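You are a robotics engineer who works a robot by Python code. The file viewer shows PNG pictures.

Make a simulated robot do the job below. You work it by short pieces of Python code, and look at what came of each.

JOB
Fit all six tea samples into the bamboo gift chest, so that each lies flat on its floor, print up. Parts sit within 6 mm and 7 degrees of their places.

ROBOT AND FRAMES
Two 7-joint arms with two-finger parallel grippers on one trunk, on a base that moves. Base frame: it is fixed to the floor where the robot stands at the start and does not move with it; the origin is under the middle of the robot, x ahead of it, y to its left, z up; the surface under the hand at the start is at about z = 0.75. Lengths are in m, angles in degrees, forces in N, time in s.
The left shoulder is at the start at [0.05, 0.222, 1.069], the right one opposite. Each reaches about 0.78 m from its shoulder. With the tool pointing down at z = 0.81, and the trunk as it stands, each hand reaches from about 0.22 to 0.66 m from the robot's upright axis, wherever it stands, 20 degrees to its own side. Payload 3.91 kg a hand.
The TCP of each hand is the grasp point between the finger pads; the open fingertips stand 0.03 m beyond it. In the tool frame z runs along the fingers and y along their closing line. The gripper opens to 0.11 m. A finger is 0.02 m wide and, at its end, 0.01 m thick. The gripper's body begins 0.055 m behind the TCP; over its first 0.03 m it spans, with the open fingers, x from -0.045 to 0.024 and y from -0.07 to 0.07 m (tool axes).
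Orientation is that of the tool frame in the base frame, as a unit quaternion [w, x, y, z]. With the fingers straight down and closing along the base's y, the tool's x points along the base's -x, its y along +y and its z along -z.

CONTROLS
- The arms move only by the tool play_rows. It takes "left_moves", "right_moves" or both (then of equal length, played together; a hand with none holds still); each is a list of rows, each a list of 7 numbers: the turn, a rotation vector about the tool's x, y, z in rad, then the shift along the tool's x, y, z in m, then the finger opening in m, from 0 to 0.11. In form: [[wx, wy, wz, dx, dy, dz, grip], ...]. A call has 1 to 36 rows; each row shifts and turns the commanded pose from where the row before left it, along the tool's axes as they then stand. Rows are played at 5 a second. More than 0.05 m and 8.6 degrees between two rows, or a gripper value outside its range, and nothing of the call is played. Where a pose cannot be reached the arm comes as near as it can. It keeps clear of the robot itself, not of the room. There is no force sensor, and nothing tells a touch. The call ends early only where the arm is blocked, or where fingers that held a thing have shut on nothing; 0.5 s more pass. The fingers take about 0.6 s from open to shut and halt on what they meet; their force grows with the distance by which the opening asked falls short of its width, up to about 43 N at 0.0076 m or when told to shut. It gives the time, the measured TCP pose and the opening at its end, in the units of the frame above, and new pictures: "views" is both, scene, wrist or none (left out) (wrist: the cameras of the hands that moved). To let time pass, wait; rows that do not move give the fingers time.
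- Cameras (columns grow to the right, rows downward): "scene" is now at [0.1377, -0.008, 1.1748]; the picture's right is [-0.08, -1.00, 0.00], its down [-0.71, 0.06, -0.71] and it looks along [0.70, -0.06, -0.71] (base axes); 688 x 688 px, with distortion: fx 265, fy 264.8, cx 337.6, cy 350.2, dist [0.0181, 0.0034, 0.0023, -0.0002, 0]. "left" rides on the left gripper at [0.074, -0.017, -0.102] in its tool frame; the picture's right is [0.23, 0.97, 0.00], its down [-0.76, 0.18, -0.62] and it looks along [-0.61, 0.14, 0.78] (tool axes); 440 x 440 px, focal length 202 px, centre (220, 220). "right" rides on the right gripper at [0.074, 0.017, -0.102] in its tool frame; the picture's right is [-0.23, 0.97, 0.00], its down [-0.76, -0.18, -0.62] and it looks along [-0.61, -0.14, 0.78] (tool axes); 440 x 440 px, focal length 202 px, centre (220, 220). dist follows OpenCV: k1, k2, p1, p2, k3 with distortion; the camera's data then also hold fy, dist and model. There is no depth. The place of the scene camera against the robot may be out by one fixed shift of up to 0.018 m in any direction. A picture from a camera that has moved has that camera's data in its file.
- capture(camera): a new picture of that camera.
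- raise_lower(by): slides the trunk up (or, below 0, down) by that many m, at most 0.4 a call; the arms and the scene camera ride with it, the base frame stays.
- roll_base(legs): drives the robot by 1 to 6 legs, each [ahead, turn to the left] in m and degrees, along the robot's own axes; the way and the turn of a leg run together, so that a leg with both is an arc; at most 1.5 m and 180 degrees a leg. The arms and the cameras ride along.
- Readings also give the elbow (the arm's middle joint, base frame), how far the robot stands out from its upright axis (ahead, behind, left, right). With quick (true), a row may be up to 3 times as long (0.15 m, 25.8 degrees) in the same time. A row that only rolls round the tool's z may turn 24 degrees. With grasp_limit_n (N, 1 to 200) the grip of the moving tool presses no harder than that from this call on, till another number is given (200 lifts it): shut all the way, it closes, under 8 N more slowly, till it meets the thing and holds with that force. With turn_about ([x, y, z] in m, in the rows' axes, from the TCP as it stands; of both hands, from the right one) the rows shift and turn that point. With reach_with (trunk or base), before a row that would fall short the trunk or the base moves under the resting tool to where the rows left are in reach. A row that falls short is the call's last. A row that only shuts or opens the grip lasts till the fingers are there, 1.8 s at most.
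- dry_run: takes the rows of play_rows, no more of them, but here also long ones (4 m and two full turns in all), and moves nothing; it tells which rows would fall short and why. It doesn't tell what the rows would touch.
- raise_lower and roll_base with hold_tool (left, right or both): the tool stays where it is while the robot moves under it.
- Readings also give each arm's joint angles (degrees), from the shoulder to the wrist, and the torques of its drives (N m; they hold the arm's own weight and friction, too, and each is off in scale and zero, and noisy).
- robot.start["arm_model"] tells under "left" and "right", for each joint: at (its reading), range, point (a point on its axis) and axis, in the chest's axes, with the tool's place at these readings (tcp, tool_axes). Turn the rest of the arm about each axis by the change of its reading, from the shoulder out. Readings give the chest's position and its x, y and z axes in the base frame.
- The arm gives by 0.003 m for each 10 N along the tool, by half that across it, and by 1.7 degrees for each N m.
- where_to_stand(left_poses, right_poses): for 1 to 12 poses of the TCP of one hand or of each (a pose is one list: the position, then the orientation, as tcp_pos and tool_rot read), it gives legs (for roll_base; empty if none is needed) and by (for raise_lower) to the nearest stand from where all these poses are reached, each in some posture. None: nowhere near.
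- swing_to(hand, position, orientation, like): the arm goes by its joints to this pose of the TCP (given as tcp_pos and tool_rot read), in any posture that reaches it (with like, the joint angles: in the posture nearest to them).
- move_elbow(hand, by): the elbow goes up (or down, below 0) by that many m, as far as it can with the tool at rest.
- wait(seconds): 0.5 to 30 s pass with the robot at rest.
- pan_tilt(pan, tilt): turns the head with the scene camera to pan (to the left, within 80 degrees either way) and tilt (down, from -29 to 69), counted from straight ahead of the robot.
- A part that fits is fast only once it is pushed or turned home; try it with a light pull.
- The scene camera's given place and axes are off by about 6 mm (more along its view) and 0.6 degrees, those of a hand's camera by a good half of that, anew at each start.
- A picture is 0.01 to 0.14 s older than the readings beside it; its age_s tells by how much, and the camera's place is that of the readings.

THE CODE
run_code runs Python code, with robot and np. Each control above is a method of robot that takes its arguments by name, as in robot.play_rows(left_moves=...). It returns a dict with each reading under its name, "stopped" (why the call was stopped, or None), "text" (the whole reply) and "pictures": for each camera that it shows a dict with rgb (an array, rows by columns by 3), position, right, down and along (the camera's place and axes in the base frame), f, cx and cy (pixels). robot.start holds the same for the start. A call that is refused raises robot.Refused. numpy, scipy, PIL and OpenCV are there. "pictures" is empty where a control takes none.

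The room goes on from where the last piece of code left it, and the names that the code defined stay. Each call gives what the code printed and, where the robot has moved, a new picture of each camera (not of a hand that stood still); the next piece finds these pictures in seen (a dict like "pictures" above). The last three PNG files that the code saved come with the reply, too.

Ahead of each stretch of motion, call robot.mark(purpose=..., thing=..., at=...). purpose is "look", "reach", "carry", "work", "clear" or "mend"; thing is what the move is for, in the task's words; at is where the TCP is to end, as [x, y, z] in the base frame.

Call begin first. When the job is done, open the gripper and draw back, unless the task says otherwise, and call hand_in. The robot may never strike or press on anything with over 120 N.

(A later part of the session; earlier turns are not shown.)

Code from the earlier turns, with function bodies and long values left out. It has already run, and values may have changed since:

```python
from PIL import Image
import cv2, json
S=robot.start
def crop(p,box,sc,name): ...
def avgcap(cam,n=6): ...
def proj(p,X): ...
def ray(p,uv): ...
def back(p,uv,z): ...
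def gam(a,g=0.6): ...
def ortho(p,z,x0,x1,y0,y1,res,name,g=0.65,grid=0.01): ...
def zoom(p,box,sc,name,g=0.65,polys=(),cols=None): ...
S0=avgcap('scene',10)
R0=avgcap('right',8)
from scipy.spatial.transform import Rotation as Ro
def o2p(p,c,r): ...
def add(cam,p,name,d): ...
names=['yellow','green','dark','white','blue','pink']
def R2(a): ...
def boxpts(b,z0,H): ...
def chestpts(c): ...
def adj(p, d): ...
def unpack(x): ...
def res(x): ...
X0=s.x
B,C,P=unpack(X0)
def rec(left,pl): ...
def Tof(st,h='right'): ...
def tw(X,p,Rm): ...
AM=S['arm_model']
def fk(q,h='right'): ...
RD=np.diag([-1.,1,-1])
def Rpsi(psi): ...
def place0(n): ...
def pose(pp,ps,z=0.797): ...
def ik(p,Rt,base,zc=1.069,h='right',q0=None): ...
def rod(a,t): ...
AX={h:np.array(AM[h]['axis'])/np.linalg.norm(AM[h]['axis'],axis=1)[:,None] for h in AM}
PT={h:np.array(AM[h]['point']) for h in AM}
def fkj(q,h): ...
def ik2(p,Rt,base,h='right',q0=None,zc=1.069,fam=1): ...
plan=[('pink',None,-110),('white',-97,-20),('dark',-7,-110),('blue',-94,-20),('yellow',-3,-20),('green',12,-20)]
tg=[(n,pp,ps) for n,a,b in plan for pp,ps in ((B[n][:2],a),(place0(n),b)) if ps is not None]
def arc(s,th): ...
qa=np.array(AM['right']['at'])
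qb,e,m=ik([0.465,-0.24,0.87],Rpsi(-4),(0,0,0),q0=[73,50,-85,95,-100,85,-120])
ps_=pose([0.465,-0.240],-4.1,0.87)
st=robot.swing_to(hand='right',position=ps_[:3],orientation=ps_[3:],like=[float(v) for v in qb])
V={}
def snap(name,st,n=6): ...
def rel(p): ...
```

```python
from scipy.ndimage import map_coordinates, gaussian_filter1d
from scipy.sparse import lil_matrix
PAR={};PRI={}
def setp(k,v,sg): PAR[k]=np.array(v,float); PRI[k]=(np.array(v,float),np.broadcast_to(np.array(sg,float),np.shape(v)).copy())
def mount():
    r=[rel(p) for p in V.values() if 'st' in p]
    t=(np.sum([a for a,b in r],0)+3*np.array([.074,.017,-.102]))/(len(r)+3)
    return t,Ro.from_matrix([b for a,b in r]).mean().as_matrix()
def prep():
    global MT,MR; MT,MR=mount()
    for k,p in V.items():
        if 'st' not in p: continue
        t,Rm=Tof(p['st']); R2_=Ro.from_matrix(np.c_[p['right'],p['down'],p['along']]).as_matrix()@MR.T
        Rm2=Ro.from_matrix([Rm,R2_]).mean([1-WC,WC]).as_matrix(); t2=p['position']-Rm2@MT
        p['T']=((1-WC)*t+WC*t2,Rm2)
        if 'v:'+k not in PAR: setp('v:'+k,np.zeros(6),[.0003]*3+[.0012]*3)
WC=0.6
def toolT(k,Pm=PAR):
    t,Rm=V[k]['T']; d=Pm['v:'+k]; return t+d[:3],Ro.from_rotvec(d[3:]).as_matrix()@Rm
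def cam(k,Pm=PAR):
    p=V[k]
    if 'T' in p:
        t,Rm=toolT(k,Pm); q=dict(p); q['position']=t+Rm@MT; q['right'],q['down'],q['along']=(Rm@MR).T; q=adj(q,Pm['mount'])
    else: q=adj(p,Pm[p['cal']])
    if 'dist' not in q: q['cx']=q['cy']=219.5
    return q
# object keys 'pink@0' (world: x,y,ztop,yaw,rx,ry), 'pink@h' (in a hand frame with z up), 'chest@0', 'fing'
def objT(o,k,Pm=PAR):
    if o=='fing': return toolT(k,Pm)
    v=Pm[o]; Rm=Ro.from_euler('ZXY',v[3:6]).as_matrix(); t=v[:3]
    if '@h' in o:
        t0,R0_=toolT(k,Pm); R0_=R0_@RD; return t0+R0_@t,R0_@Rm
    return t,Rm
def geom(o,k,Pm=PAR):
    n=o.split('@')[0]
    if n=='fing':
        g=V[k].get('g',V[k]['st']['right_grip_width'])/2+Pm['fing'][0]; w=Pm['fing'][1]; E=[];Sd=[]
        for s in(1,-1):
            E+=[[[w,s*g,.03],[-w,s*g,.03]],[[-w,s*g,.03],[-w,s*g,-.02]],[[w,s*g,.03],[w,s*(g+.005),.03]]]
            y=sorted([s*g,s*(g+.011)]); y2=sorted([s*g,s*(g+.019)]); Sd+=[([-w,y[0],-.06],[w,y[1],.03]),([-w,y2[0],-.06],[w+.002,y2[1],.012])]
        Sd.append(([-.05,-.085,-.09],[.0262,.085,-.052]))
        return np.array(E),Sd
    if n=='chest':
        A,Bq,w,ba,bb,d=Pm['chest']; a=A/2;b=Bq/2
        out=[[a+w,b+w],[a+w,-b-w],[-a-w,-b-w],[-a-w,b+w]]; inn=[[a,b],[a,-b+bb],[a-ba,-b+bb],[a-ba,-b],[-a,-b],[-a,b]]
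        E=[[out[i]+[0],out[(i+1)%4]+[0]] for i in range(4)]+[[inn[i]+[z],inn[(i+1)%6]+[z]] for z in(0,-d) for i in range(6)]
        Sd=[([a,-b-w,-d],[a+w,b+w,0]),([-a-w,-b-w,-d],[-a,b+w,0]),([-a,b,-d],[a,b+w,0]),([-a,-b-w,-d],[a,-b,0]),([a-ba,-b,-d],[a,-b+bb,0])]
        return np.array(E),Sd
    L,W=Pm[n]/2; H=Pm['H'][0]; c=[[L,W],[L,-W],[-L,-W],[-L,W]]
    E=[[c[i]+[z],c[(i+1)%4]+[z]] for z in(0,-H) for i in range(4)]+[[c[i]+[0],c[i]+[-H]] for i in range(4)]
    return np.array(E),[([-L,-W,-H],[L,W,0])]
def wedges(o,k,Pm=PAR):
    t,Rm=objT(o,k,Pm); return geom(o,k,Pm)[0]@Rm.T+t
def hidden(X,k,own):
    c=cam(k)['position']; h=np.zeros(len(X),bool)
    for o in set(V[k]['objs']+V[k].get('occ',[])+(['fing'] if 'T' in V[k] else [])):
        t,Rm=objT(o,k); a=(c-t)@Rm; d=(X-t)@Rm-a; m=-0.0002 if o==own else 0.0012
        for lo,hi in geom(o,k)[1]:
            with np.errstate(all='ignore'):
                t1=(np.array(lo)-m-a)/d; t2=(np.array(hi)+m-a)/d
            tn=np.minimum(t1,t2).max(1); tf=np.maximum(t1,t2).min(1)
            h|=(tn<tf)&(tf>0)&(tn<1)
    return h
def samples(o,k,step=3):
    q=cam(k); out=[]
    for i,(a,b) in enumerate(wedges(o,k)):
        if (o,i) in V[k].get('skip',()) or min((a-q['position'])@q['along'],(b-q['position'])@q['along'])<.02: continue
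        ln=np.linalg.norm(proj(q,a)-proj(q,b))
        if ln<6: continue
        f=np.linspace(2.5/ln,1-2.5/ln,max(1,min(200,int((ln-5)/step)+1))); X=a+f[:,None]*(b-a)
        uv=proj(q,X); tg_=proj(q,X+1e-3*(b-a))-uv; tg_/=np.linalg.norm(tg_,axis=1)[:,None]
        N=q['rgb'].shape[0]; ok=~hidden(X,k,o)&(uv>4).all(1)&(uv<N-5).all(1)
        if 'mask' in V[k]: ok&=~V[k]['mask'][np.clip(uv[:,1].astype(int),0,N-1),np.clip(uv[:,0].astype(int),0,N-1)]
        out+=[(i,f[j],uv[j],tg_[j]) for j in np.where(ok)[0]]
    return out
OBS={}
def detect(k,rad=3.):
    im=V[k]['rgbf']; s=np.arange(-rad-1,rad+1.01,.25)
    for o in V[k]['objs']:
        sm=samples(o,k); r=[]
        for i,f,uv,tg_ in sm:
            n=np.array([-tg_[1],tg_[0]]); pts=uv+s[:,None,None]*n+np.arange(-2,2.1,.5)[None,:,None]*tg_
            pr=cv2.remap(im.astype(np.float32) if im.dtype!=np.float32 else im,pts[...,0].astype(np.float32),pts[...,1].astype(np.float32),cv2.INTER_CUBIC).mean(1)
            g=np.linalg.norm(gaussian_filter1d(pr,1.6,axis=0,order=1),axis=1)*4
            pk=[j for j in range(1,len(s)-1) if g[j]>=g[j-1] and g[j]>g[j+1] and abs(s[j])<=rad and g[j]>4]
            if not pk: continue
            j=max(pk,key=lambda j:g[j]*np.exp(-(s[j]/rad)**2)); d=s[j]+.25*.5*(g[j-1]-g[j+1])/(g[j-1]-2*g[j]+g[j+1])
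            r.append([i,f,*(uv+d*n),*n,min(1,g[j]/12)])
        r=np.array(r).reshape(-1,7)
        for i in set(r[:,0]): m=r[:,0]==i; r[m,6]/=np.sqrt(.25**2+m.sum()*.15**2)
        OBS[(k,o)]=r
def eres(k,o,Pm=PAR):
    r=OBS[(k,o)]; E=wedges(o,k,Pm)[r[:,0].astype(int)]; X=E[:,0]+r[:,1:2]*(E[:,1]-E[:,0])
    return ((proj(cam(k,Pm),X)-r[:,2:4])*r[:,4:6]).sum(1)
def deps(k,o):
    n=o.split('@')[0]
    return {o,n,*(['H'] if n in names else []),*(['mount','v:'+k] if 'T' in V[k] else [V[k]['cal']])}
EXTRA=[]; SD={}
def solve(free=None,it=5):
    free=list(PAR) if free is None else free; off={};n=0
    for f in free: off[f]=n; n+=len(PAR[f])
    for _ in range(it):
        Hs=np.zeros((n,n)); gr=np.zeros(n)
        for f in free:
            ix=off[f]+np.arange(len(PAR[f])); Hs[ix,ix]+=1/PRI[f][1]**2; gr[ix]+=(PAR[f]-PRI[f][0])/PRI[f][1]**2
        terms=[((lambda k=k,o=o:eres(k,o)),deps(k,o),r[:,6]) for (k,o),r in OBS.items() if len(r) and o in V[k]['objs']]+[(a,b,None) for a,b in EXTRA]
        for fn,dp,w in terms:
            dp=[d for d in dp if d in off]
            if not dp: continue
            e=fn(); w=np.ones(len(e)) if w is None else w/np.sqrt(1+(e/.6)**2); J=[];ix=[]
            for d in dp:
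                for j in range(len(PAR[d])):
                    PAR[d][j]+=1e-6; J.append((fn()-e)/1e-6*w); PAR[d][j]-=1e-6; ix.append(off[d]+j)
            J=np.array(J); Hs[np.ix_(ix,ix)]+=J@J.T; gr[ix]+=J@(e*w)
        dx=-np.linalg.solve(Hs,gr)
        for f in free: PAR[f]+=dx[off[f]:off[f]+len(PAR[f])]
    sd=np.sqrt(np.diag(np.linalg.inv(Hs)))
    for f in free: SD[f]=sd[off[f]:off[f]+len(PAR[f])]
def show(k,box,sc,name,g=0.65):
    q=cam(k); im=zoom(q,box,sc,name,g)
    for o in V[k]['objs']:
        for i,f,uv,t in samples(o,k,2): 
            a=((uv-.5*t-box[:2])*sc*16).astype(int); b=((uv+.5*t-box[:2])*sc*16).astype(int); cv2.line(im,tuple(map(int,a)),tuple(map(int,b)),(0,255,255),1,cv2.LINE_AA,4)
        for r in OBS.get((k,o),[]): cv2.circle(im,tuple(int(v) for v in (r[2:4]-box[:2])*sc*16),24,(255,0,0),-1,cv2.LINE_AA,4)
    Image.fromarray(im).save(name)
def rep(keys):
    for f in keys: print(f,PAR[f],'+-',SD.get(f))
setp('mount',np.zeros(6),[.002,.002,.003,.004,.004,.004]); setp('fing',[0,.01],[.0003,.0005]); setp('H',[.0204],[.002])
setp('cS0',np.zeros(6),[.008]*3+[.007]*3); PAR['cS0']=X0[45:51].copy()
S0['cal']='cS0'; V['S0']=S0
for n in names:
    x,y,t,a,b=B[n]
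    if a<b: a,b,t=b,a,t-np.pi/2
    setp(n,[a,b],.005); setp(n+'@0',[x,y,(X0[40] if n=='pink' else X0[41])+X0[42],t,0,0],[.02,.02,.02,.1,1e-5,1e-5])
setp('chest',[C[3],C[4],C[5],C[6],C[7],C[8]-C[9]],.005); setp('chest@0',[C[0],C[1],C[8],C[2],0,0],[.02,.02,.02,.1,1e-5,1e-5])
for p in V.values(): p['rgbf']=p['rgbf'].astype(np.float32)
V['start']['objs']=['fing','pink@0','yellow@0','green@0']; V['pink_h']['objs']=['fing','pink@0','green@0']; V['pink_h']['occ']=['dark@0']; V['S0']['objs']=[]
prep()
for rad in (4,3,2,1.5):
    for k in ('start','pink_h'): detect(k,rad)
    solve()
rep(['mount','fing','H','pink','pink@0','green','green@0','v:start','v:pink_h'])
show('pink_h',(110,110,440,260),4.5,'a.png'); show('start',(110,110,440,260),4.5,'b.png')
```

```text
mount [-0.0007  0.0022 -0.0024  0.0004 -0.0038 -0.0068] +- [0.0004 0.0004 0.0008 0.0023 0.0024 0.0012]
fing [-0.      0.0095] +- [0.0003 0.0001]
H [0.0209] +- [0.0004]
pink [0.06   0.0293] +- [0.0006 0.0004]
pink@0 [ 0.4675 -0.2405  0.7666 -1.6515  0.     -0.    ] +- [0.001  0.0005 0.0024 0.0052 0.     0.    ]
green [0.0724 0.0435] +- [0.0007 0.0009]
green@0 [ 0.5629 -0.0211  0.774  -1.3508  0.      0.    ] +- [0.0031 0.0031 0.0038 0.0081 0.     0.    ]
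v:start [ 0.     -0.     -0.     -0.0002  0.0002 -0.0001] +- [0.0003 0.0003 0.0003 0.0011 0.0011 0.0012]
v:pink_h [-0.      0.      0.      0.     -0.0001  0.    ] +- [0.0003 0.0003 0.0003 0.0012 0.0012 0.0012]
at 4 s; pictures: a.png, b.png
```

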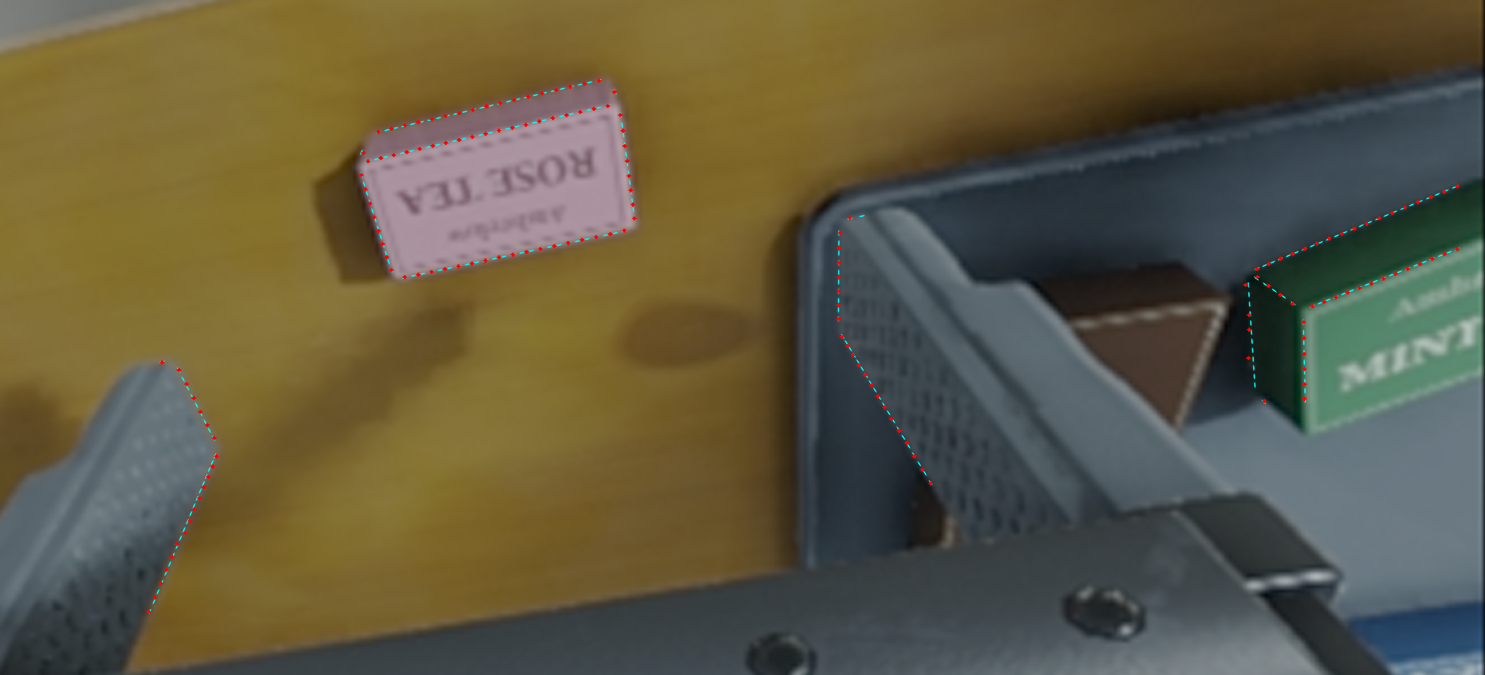

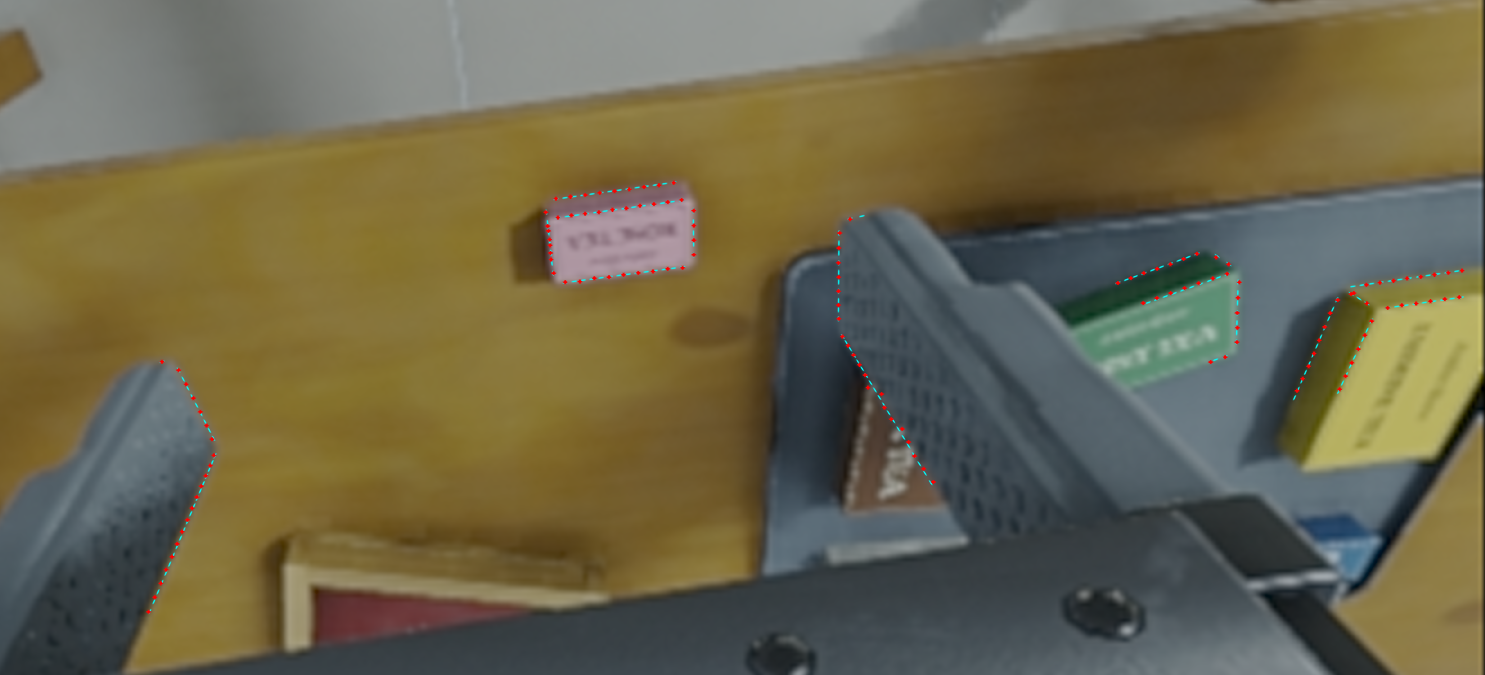

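```python
_geom=geom
def geom(o,k,Pm=PAR):
    E,Sd=_geom(o,k,Pm)
    if o=='fing': Sd[-1]=([-.05,-.08,-.09],[.022,.08,-.057])
    return E,Sd
from scipy.interpolate import BSpline
CMD={'right':dict(p=np.array([0.465,-0.240,0.87]),R=Rpsi(-4.1),g=0.11),'left':dict(p=np.array([0.4630,0.089,1.077]),R=Rpsi(0),g=0.11)}
def ss(x): x=np.clip(x,0,1); return x*x*(3-2*x)
def trap(x,a=.3):
    x=np.clip(x,0,1); v=1/(1-a)
    return np.where(x<a,v*x*x/(2*a),np.where(x>1-a,1-v*(1-x)**2/(2*a),v*(x-a/2)))
def seg(c,pts,Rt,g,n,rw=(0,1),gw=(0,1)):
    cp=np.array([c['p']]+[np.array(q,float) for q in pts]); k=min(2,len(cp)-1)
    kn=np.r_[[0]*k,np.linspace(0,1,len(cp)-k+1),[1]*k]; D=BSpline(kn,cp,k)(np.linspace(0,1,600))
    s=np.r_[0,np.cumsum(np.linalg.norm(np.diff(D,axis=0),axis=1)+1e-12)]; Rt=c['R'] if Rt is None else Rt; g=c['g'] if g is None else g
    rv=Ro.from_matrix(c['R'].T@Rt).as_rotvec(); out=[]
    for i in range(1,n+1):
        x=i/n; si=float(trap(x,.4))*s[-1]
        out.append(dict(p=np.array([np.interp(si,s,D[:,j]) for j in range(3)]),R=c['R']@Ro.from_rotvec(rv*float(trap((x-rw[0])/(rw[1]-rw[0]),.15))).as_matrix(),g=c['g']+(g-c['g'])*float(np.clip((x-gw[0])/(gw[1]-gw[0]),0,1))))
    return out
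def torows(c,ps):
    rows=[]
    for q in ps:
        rows.append([float(v) for v in (*Ro.from_matrix(c['R'].T@q['R']).as_rotvec(),*(c['R'].T@(q['p']-c['p'])),q['g'])]); c=q
    r=np.array(rows); assert np.linalg.norm(r[:,:3],axis=1).max()<np.radians(8.55) and np.linalg.norm(r[:,3:6],axis=1).max()<.0499,(np.degrees(np.linalg.norm(r[:,:3],axis=1).max()),np.linalg.norm(r[:,3:6],axis=1).max())
    return rows
def eul(Rm): return Ro.from_matrix(Rm@RD).as_euler('ZXY',degrees=True)
def play(ps,h='right',**kw):
    global st
    st=robot.play_rows(**{h+'_moves':torows(CMD[h],ps)},**kw); CMD[h]=dict(ps[-1])
    print('stopped',st['stopped'],'t',st['t'],'cmd',CMD[h]['p'],eul(CMD[h]['R']),'\n meas',st[h+'_tcp_pos'],eul(Tof(st,h)[1]),'grip',st[h+'_grip_width'],'q',st[h+'_joint angles'],'tq',st[h+'_joint torques'],'chest',st['chest position'])
    if st['stopped'] or 'short' in st['text']: print(st['text'])
    return st
robot.mark(purpose='reach',thing='rose tea sample',at=[0.467,-0.2404,0.791])
play(seg(CMD['right'],[[0.467,-0.2404,0.791]],Rpsi(-4.5),0.074,6,gw=(0,.7)))
snap('pink_g',st)['objs']=['fing','pink@0']; prep()
for rad in (3,2,1.5):
    for k in ('start','pink_h','pink_g'): detect(k,rad)
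    solve()
rep(['mount','fing','H','pink','pink@0','green','green@0']); print(rel(V['pink_g']),toolT('pink_g')[0],eul(toolT('pink_g')[1]))
show('pink_g',(110,90,380,260),5,'a.png')
```

```text
stopped None t 6.0 cmd [ 0.467  -0.2404  0.791 ] [-4.5  0.   0. ] 
 meas [0.4686, -0.2402, 0.8009] [-4.3601 -1.3657 -0.2814] grip 0.073 q [78.9, 48.3, -89.6, 94.7, -99.0, 83.6, -128.6] tq [5.41, 1.12, 1.23, 0.25, 0.14, -0.9, 0.2] chest [-0.0014, -0.0008, 1.0694]
mount [-0.0008  0.0024 -0.0042 -0.0004 -0.0027 -0.0075] +- [0.0003 0.0003 0.0006 0.0019 0.002  0.0011]
fing [0.0006 0.0096] +- [0.0002 0.0001]
H [0.0209] +- [0.0003]
pink [0.0597 0.0292] +- [0.0005 0.0003]
pink@0 [ 0.4665 -0.2401  0.7692 -1.6519  0.     -0.    ] +- [0.0008 0.0004 0.0017 0.0048 0.     0.    ]
green [0.0726 0.0437] +- [0.0006 0.0008]
green@0 [ 0.5625 -0.0202  0.7751 -1.3488  0.      0.    ] +- [0.0028 0.0028 0.0034 0.0069 0.     0.    ]
(array([ 0.0733,  0.0173, -0.1013]), array([[-0.2302, -0.7609, -0.6067],
       [ 0.973 , -0.1807, -0.1427],
       [-0.001 , -0.6233,  0.7819]])) [ 0.4687 -0.2403  0.8006] [-4.4331 -1.3397 -0.2953]
at 6 s; pictures: scene, right, a.png
```

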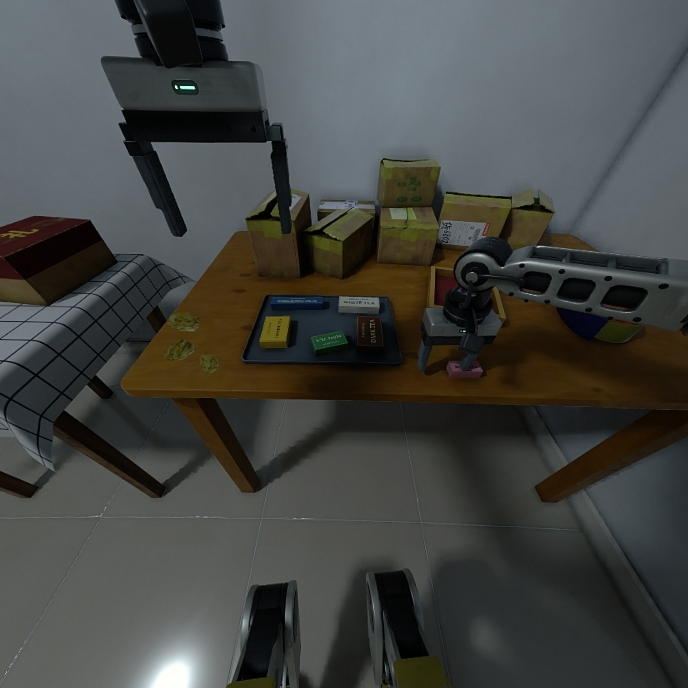

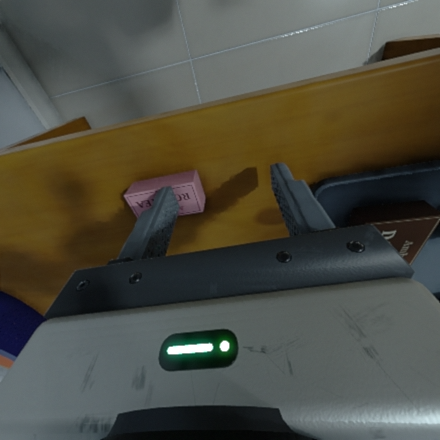

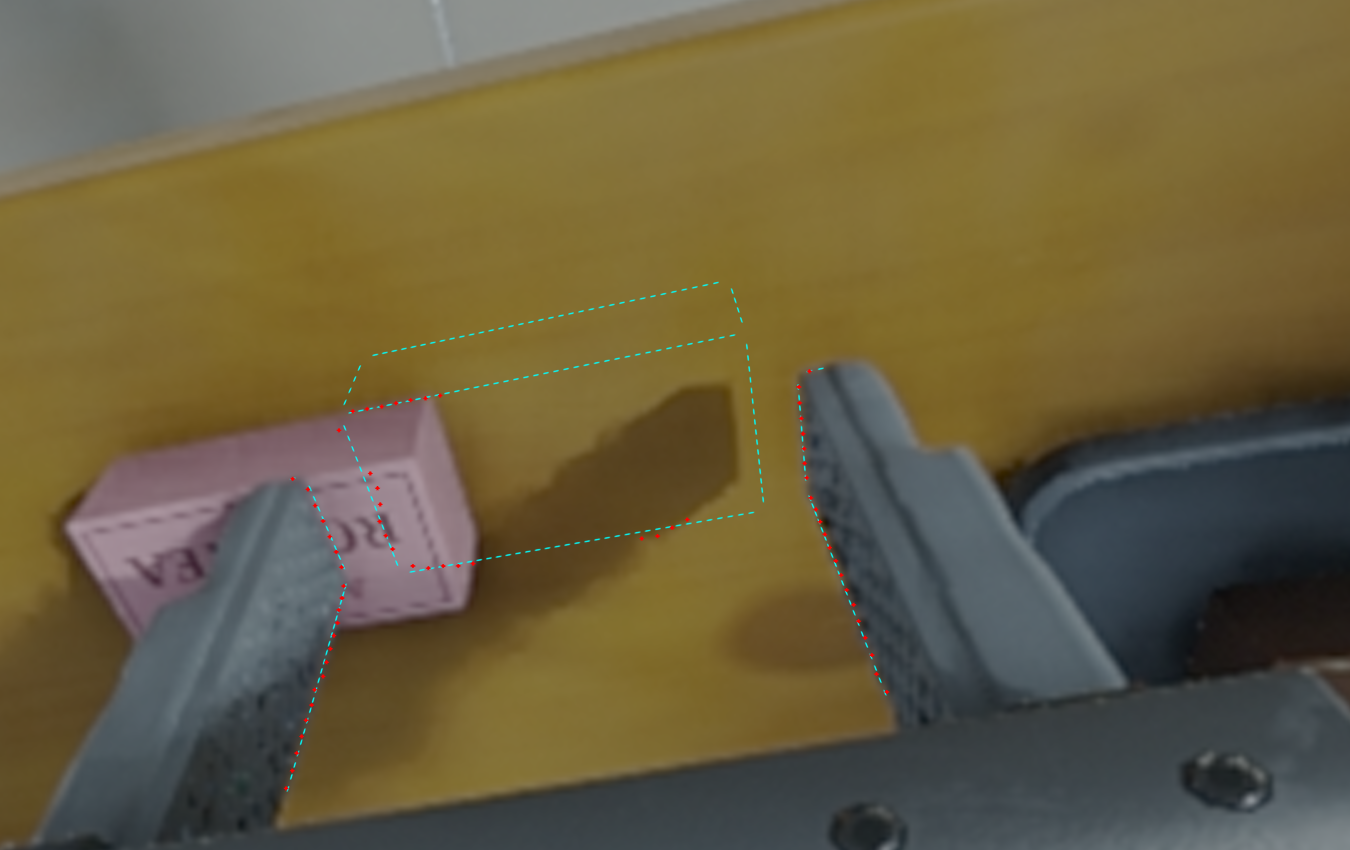

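```python
q=cam('pink_g'); cs=back(q,np.array([[65,523],[410,458],[466,608]])/5+[110,90],0.771); print(cs)
c0=(cs[0]+cs[2])/2; d=cs[0]-cs[1]
setp('pink@1',[c0[0],c0[1],.771,np.arctan2(d[1],d[0]),0,0],[.02,.02,.02,.1,1e-5,1e-5])
EXTRA.append((lambda:np.array([(PAR['pink@1'][2]-PAR['pink@0'][2])/.0003,(PAR['pink@1'][2]-.7715)/.001]),{'pink@0','pink@1'}))
V['pink_g']['objs']=['fing','pink@1']; V['pink_g']['g']=0.074
def refit(keys,rads=(3,2,1.5),free=None):
    prep()
    for rad in rads:
        for k in keys: detect(k,rad)
        solve(free,3)
refit(['start','pink_h','pink_g']); rep(['mount','fing','H','pink','pink@0','pink@1'])
x,y,z,t=PAR['pink@1'][:4]; print(np.degrees(t)+90)
assert abs(y+.285)<.015
robot.mark(purpose='mend',thing='rose tea sample',at=[float(x),float(y),0.817])
play(seg(CMD['right'],[[.467,-.2404,.82],[.467,-.245,.822],[x,y,.817]],Rpsi(np.degrees(t)+90),0.078,6,rw=(.4,1),gw=(.5,1)))
snap('pink_h2',st)['objs']=['fing','pink@1']; V['pink_h2']['g']=0.078
refit(['pink_h2']); rep(['mount','fing','H','pink','pink@0','pink@1','v:pink_h2'])
show('pink_g',(110,90,380,260),5,'a.png');show('pink_h2',(110,90,380,260),5,'b.png')
```

```text
[[ 0.4535 -0.3182  0.771 ]
 [ 0.4584 -0.2608  0.771 ]
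 [ 0.4873 -0.2625  0.771 ]]
mount [-0.0006  0.0022 -0.0026  0.0004 -0.0037 -0.0076] +- [0.0003 0.0003 0.0005 0.0022 0.0019 0.0011]
fing [-0.      0.0095] +- [0.0002 0.0001]
H [0.021] +- [0.0003]
pink [0.0589 0.0289] +- [0.0003 0.0002]
pink@0 [ 0.4662 -0.2403  0.7697 -1.6516  0.     -0.    ] +- [0.0006 0.0004 0.0009 0.0052 0.     0.    ]
pink@1 [ 0.4713 -0.2909  0.7696 -1.6434  0.      0.    ] +- [0.0005 0.0005 0.0008 0.0044 0.     0.    ]
-4.159603115389473
stopped None t 7.8 cmd [ 0.4713 -0.2909  0.817 ] [-4.1596  0.      0.    ] 
 meas [0.4714, -0.292, 0.8169] [-3.8987  0.1068  0.233 ] grip 0.0791 q [79.8, 54.8, -87.7, 92.9, -96.0, 84.3, -137.8] tq [12.59, 1.94, 6.06, 0.84, 0.04, 0.12, 0.21] chest [0.0003, -0.0013, 1.0686]
mount [-0.0007  0.0022 -0.0035 -0.0003 -0.0044 -0.007 ] +- [0.0003 0.0003 0.0005 0.0022 0.0019 0.001 ]
fing [0.0003 0.0095] +- [0.0002 0.0001]
H [0.0211] +- [0.0003]
pink [0.059  0.0288] +- [0.0003 0.0002]
pink@0 [ 0.4659 -0.2403  0.7704 -1.6523  0.     -0.    ] +- [0.0005 0.0004 0.0008 0.0052 0.     0.    ]
pink@1 [ 0.4702 -0.2907  0.7703 -1.6483  0.      0.    ] +- [0.0004 0.0003 0.0007 0.0034 0.     0.    ]
v:pink_h2 [ 0.0005 -0.0001  0.0001 -0.0001 -0.0005  0.0002] +- [0.0002 0.0002 0.0003 0.0012 0.0012 0.0012]
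at 8 s; pictures: scene, right, a.png, b.png
```

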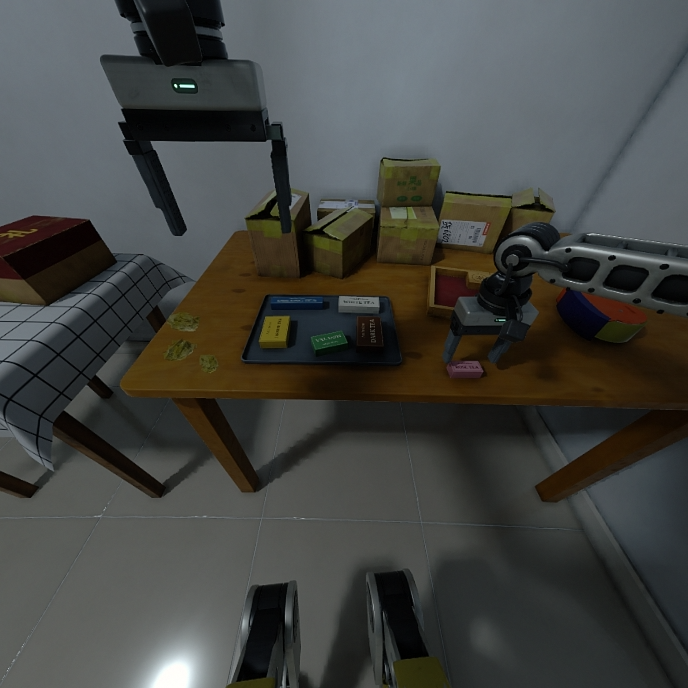

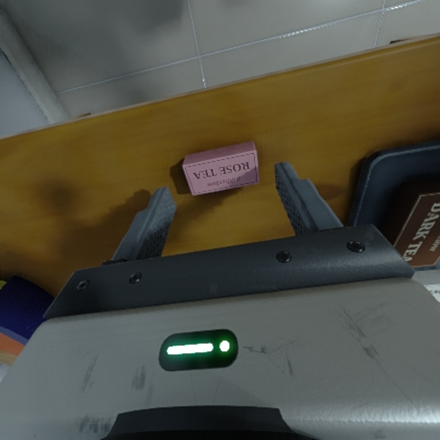

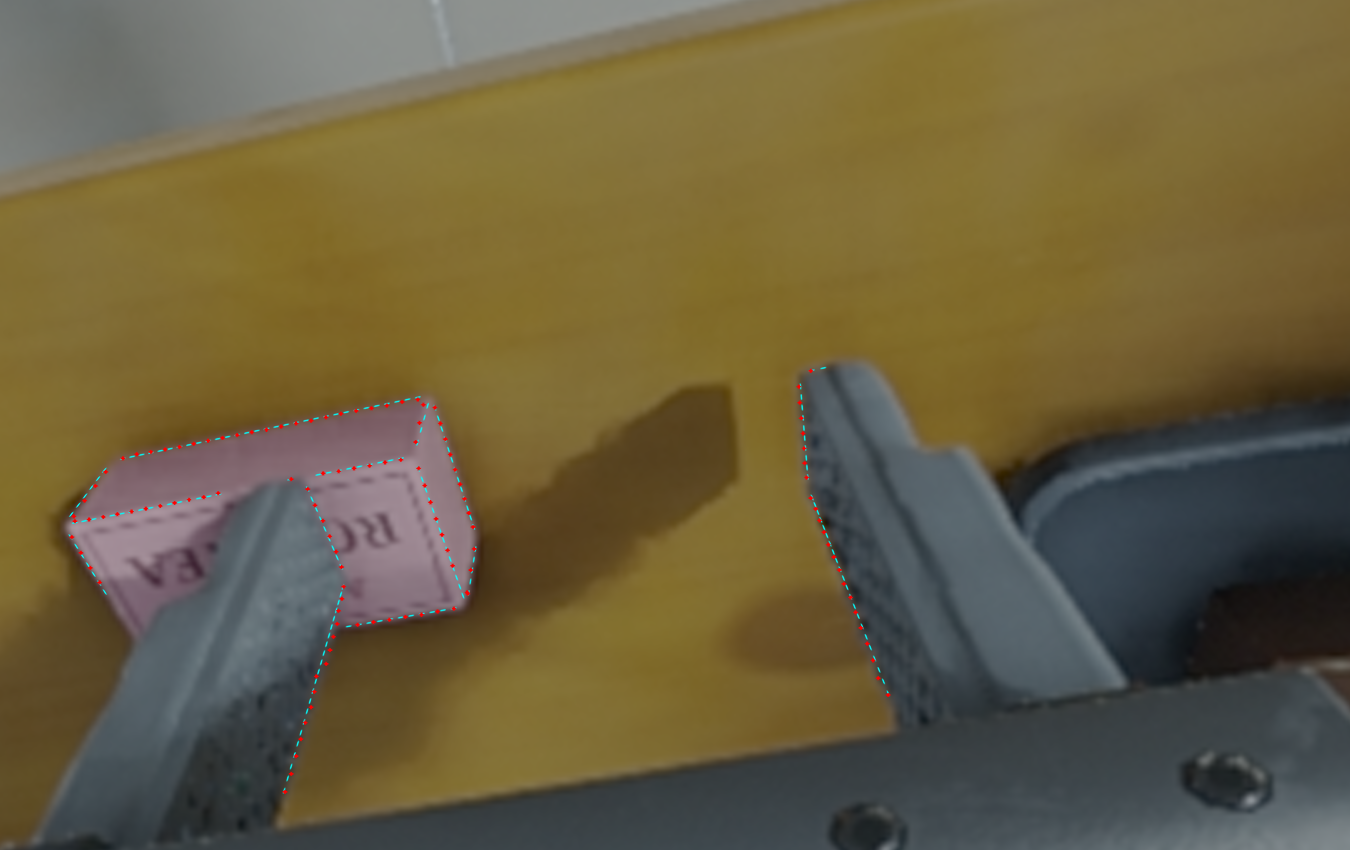

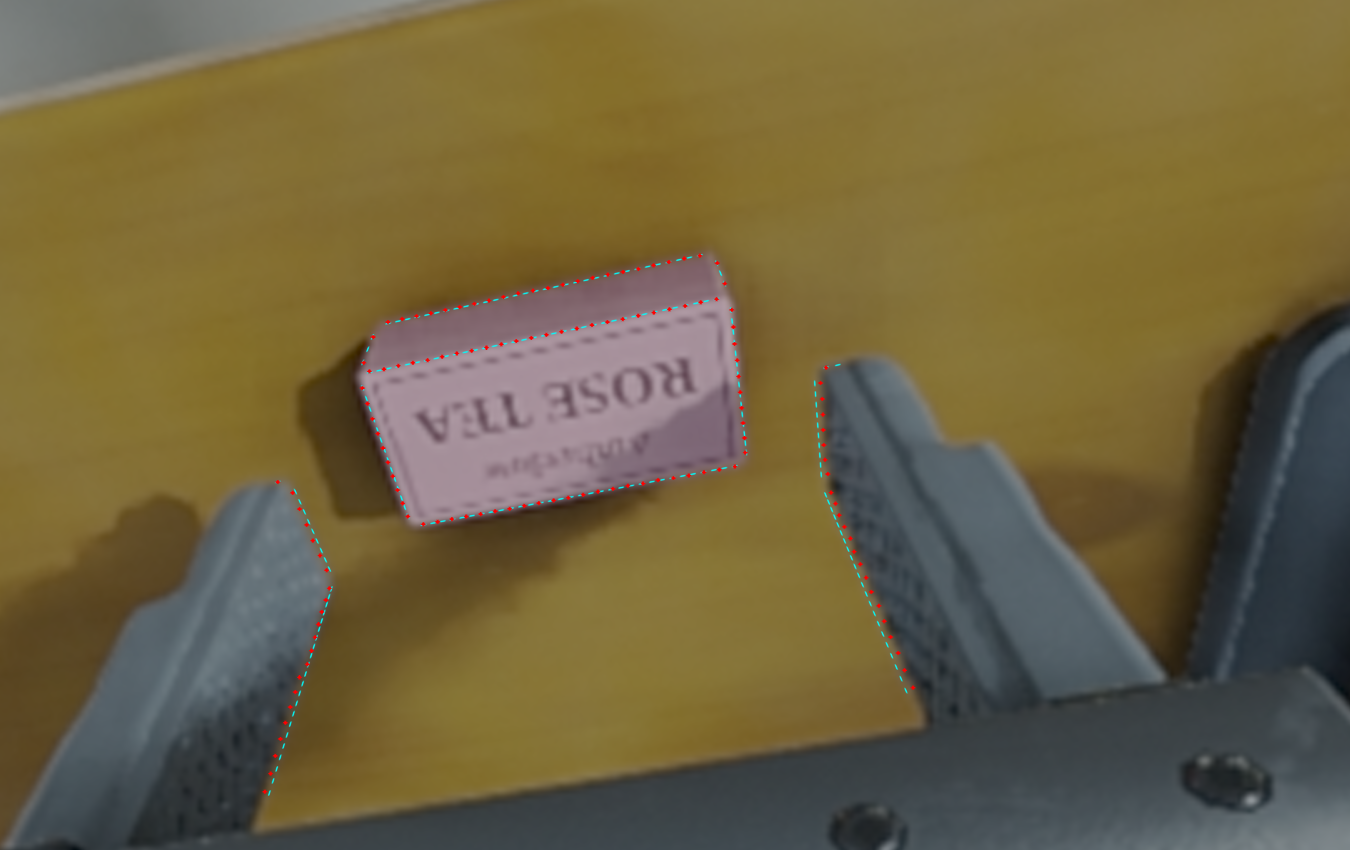

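```python
del V['pink_h2']['g'],V['pink_g']['g']; V['pink_g']['objs']=['pink@1']
refit(['pink_h2','pink_g'],(2,1.5)); rep(['mount','fing','H','pink','pink@1'])
def fitq(k,o):
    e=eres(k,o); return (np.abs(e)<.7).sum()/max(1,len(samples(o,k)))
x,y,z,t=PAR['pink@1'][:4]
robot.mark(purpose='reach',thing='rose tea sample',at=[float(x),float(y),0.7925])
play(seg(CMD['right'],[[x,y+.0005,.7925]],Rpsi(np.degrees(t)+90),0.072,3))
snap('pink_g2',st,3)['objs']=['fing','pink@1']; refit(['pink_g2']); f=fitq('pink_g2','pink@1'); print(f)
assert f>.6 and st['right_tcp_pos'][2]<.795
play(seg(CMD['right'],[CMD['right']['p']],None,0.0,1),grasp_limit_n=15)
snap('pink_c',st,4); zoom(V['pink_c'],(110,90,380,260),5,'a.png')
```

```text
mount [-0.0008  0.0024 -0.0041  0.0002 -0.004  -0.0073] +- [0.0003 0.0003 0.0006 0.0022 0.0019 0.0011]
fing [0.0005 0.0095] +- [0.0002 0.0001]
H [0.0211] +- [0.0003]
pink [0.059  0.0289] +- [0.0003 0.0002]
pink@1 [ 0.47   -0.2907  0.7706 -1.648   0.      0.    ] +- [0.0004 0.0003 0.0007 0.0034 0.     0.    ]
stopped None t 9.0 cmd [ 0.47   -0.2902  0.7925] [-4.4232  0.      0.    ] 
 meas [0.4694, -0.29, 0.7919] [-4.4717  0.2201  0.238 ] grip 0.0709 q [77.3, 54.1, -88.6, 92.1, -97.7, 81.5, -137.1] tq [12.8, 1.9, 6.11, 1.36, 0.13, 0.16, 0.2] chest [0.0003, -0.0013, 1.0686]
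0.9803921568627451
stopped None t 10.4 cmd [ 0.47   -0.2902  0.7925] [-4.4232  0.      0.    ] 
 meas [0.4695, -0.2898, 0.7922] [-4.4717  0.2201  0.238 ] grip 0.0577 q [77.3, 54.1, -88.5, 92.1, -97.6, 81.5, -137.1] tq [12.3, 2.15, 6.13, 1.18, 0.09, 0.09, 0.17] chest [0.0003, -0.0013, 1.0686]
at 10 s; pictures: scene, right, a.png
```

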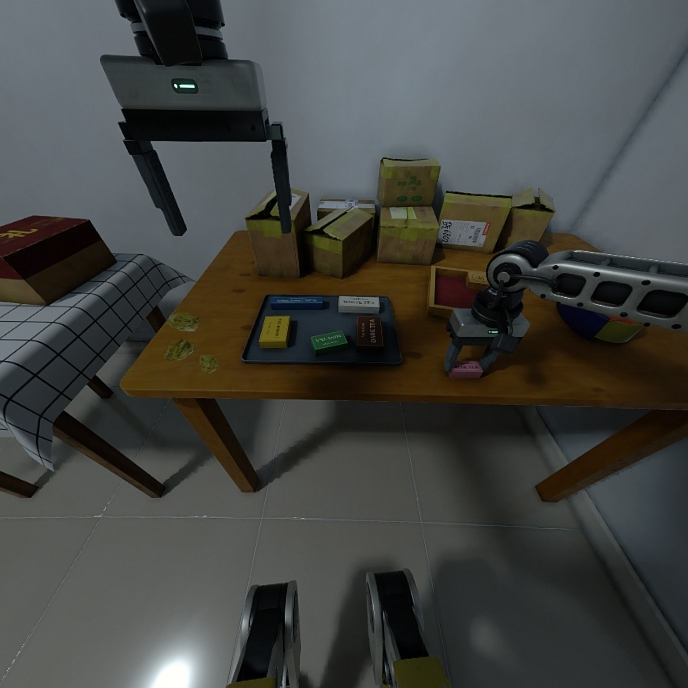

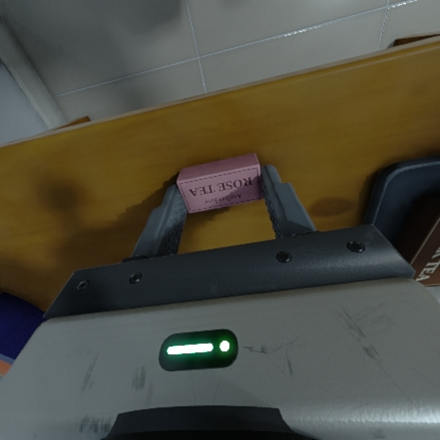

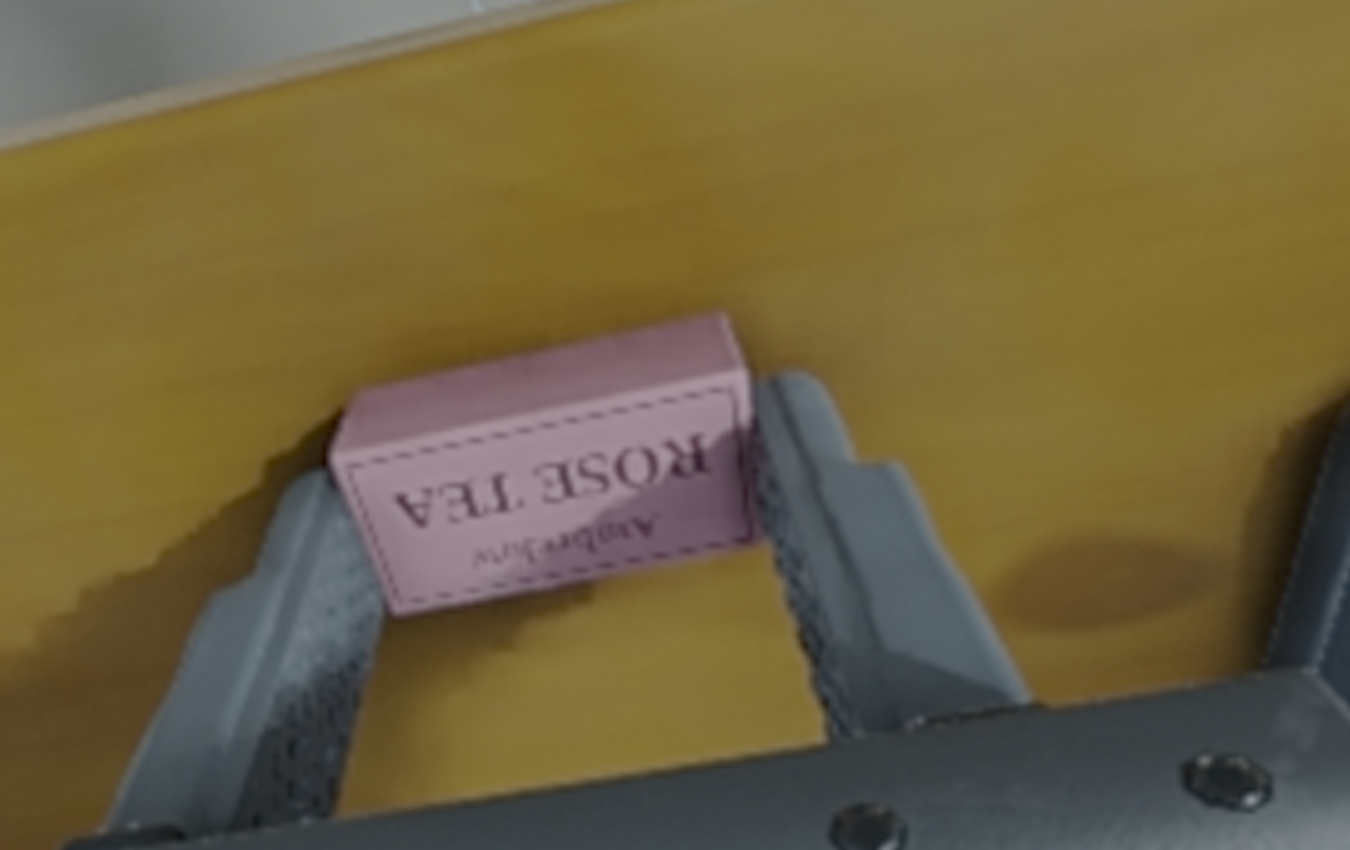

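```python
pr=seg(CMD['right'],[[.47,-.2902,.85],[.503,-.41,.86]],Rpsi(-20),0.0,9,rw=(.25,1))
pl=seg(CMD['left'],[[.40,.32,1.05]],None,0.11,9)
rr,rl=torows(CMD['right'],pr),torows(CMD['left'],pl)
d=robot.dry_run(left_moves=rl,right_moves=rr); print(d['text'])
```

```text
every row is in reach
at 10 s; pictures: scene
```

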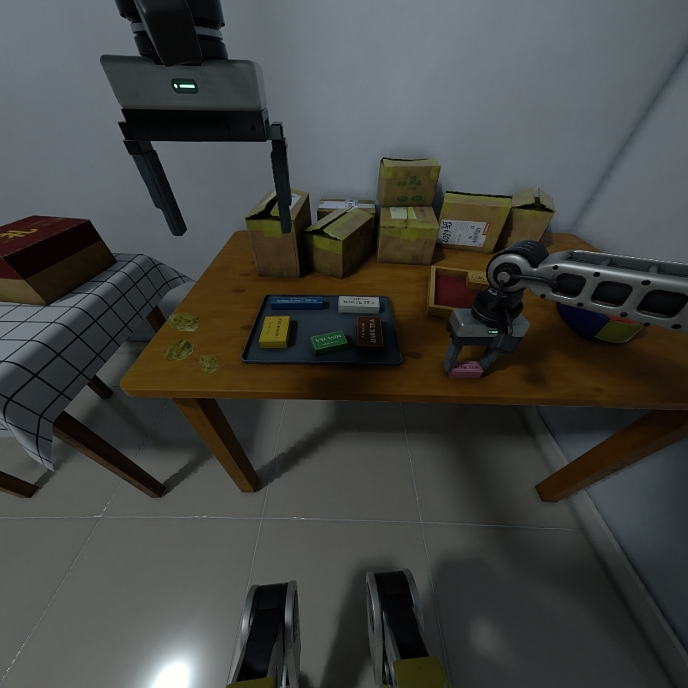

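```python
robot.mark(purpose='carry',thing='rose tea sample',at=[0.739,-0.446,0.81])
st=robot.play_rows(left_moves=rl,right_moves=rr); CMD['right']=dict(pr[-1]); CMD['left']=dict(pl[-1]); print(st['text'])
snap('pink_l',st,4); S2=avgcap('scene',4)
assert st['stopped'] is None and .055<st['right_grip_width']<.06
stA=st
st=robot.roll_base(legs=[[0.23,0]]); print(st['text'])
snap('pink_o',st,8); S3=avgcap('scene',8)
zoom(V['pink_o'],(90,30,400,280),4.5,'a.png')
```

```text
t: 12.6
left_tcp_pos: [0.4008, 0.3194, 1.0482]
left_tool_rot: [0.0, 0.001, 1.0, 0.0]
left_grip_width: 0.1102
left_joint angles: [116.4, 63.8, -90.6, 101.6, -73.3, 110.0, -139.3]
left_joint torques: [9.92, -2.44, 6.01, -1.37, -0.09, -0.26, -0.08]
left_elbow: [0.1838, 0.4804, 1.1357]
right_tcp_pos: [0.5045, -0.4092, 0.8601]
right_tool_rot: [-0.001, 0.173, 0.985, -0.002]
right_grip_width: 0.0577
right_joint angles: [85.4, 58.6, -86.6, 74.2, -92.4, 89.0, -144.6]
right_joint torques: [13.3, 1.13, 5.86, 0.69, 0.0, 0.13, 0.16]
right_elbow: [0.2202, -0.4676, 1.0542]
left joints allow a turn about the tool's z of: [30.0, -310.0]
right joints allow a turn about the tool's z of: [310.0, -20.0]
trunk travel left (down, up): [-0.311, 0.171]
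robot x, y, heading: [0.0015, 0.0021, -0.2]
stands out: [0.552, 0.293, 0.542, 0.525]
chest position: [0.0004, 0.0004, 1.0682]
chest axes: [[1.0, 0.0, -0.0001], [0.0, 1.0, 0.0], [0.0001, 0.0, 1.0]]
head pan, tilt: [-4.7, 45.1]
t: 14.6
left_tcp_pos: [0.6283, 0.3204, 1.0499]
left_tool_rot: [0.0, -0.001, 1.0, 0.0]
left_grip_width: 0.1102
left_joint angles: [116.4, 63.7, -90.6, 101.6, -73.2, 109.9, -139.2]
left_joint torques: [9.57, -2.2, 5.81, -0.92, -0.11, -0.35, -0.08]
left_elbow: [0.4129, 0.4809, 1.138]
right_tcp_pos: [0.7339, -0.4077, 0.8609]
right_tool_rot: [0.0, 0.171, 0.985, -0.002]
right_grip_width: 0.0577
right_joint angles: [85.5, 58.7, -86.6, 74.3, -92.4, 89.0, -144.5]
right_joint torques: [12.65, 1.78, 5.98, 0.6, 0.09, 0.06, 0.16]
right_elbow: [0.4514, -0.4651, 1.0564]
trunk travel left (down, up): [-0.311, 0.172]
robot x, y, heading: [0.2263, 0.0004, 0.1]
stands out: [0.552, 0.293, 0.542, 0.525]
chest position: [0.2293, -0.0001, 1.0688]
chest axes: [[1.0, 0.0032, -0.0002], [-0.0032, 1.0, 0.0], [0.0002, 0.0, 1.0]]
head pan, tilt: [-4.7, 45.1]
at 15 s; pictures: scene, right, left, a.png
```

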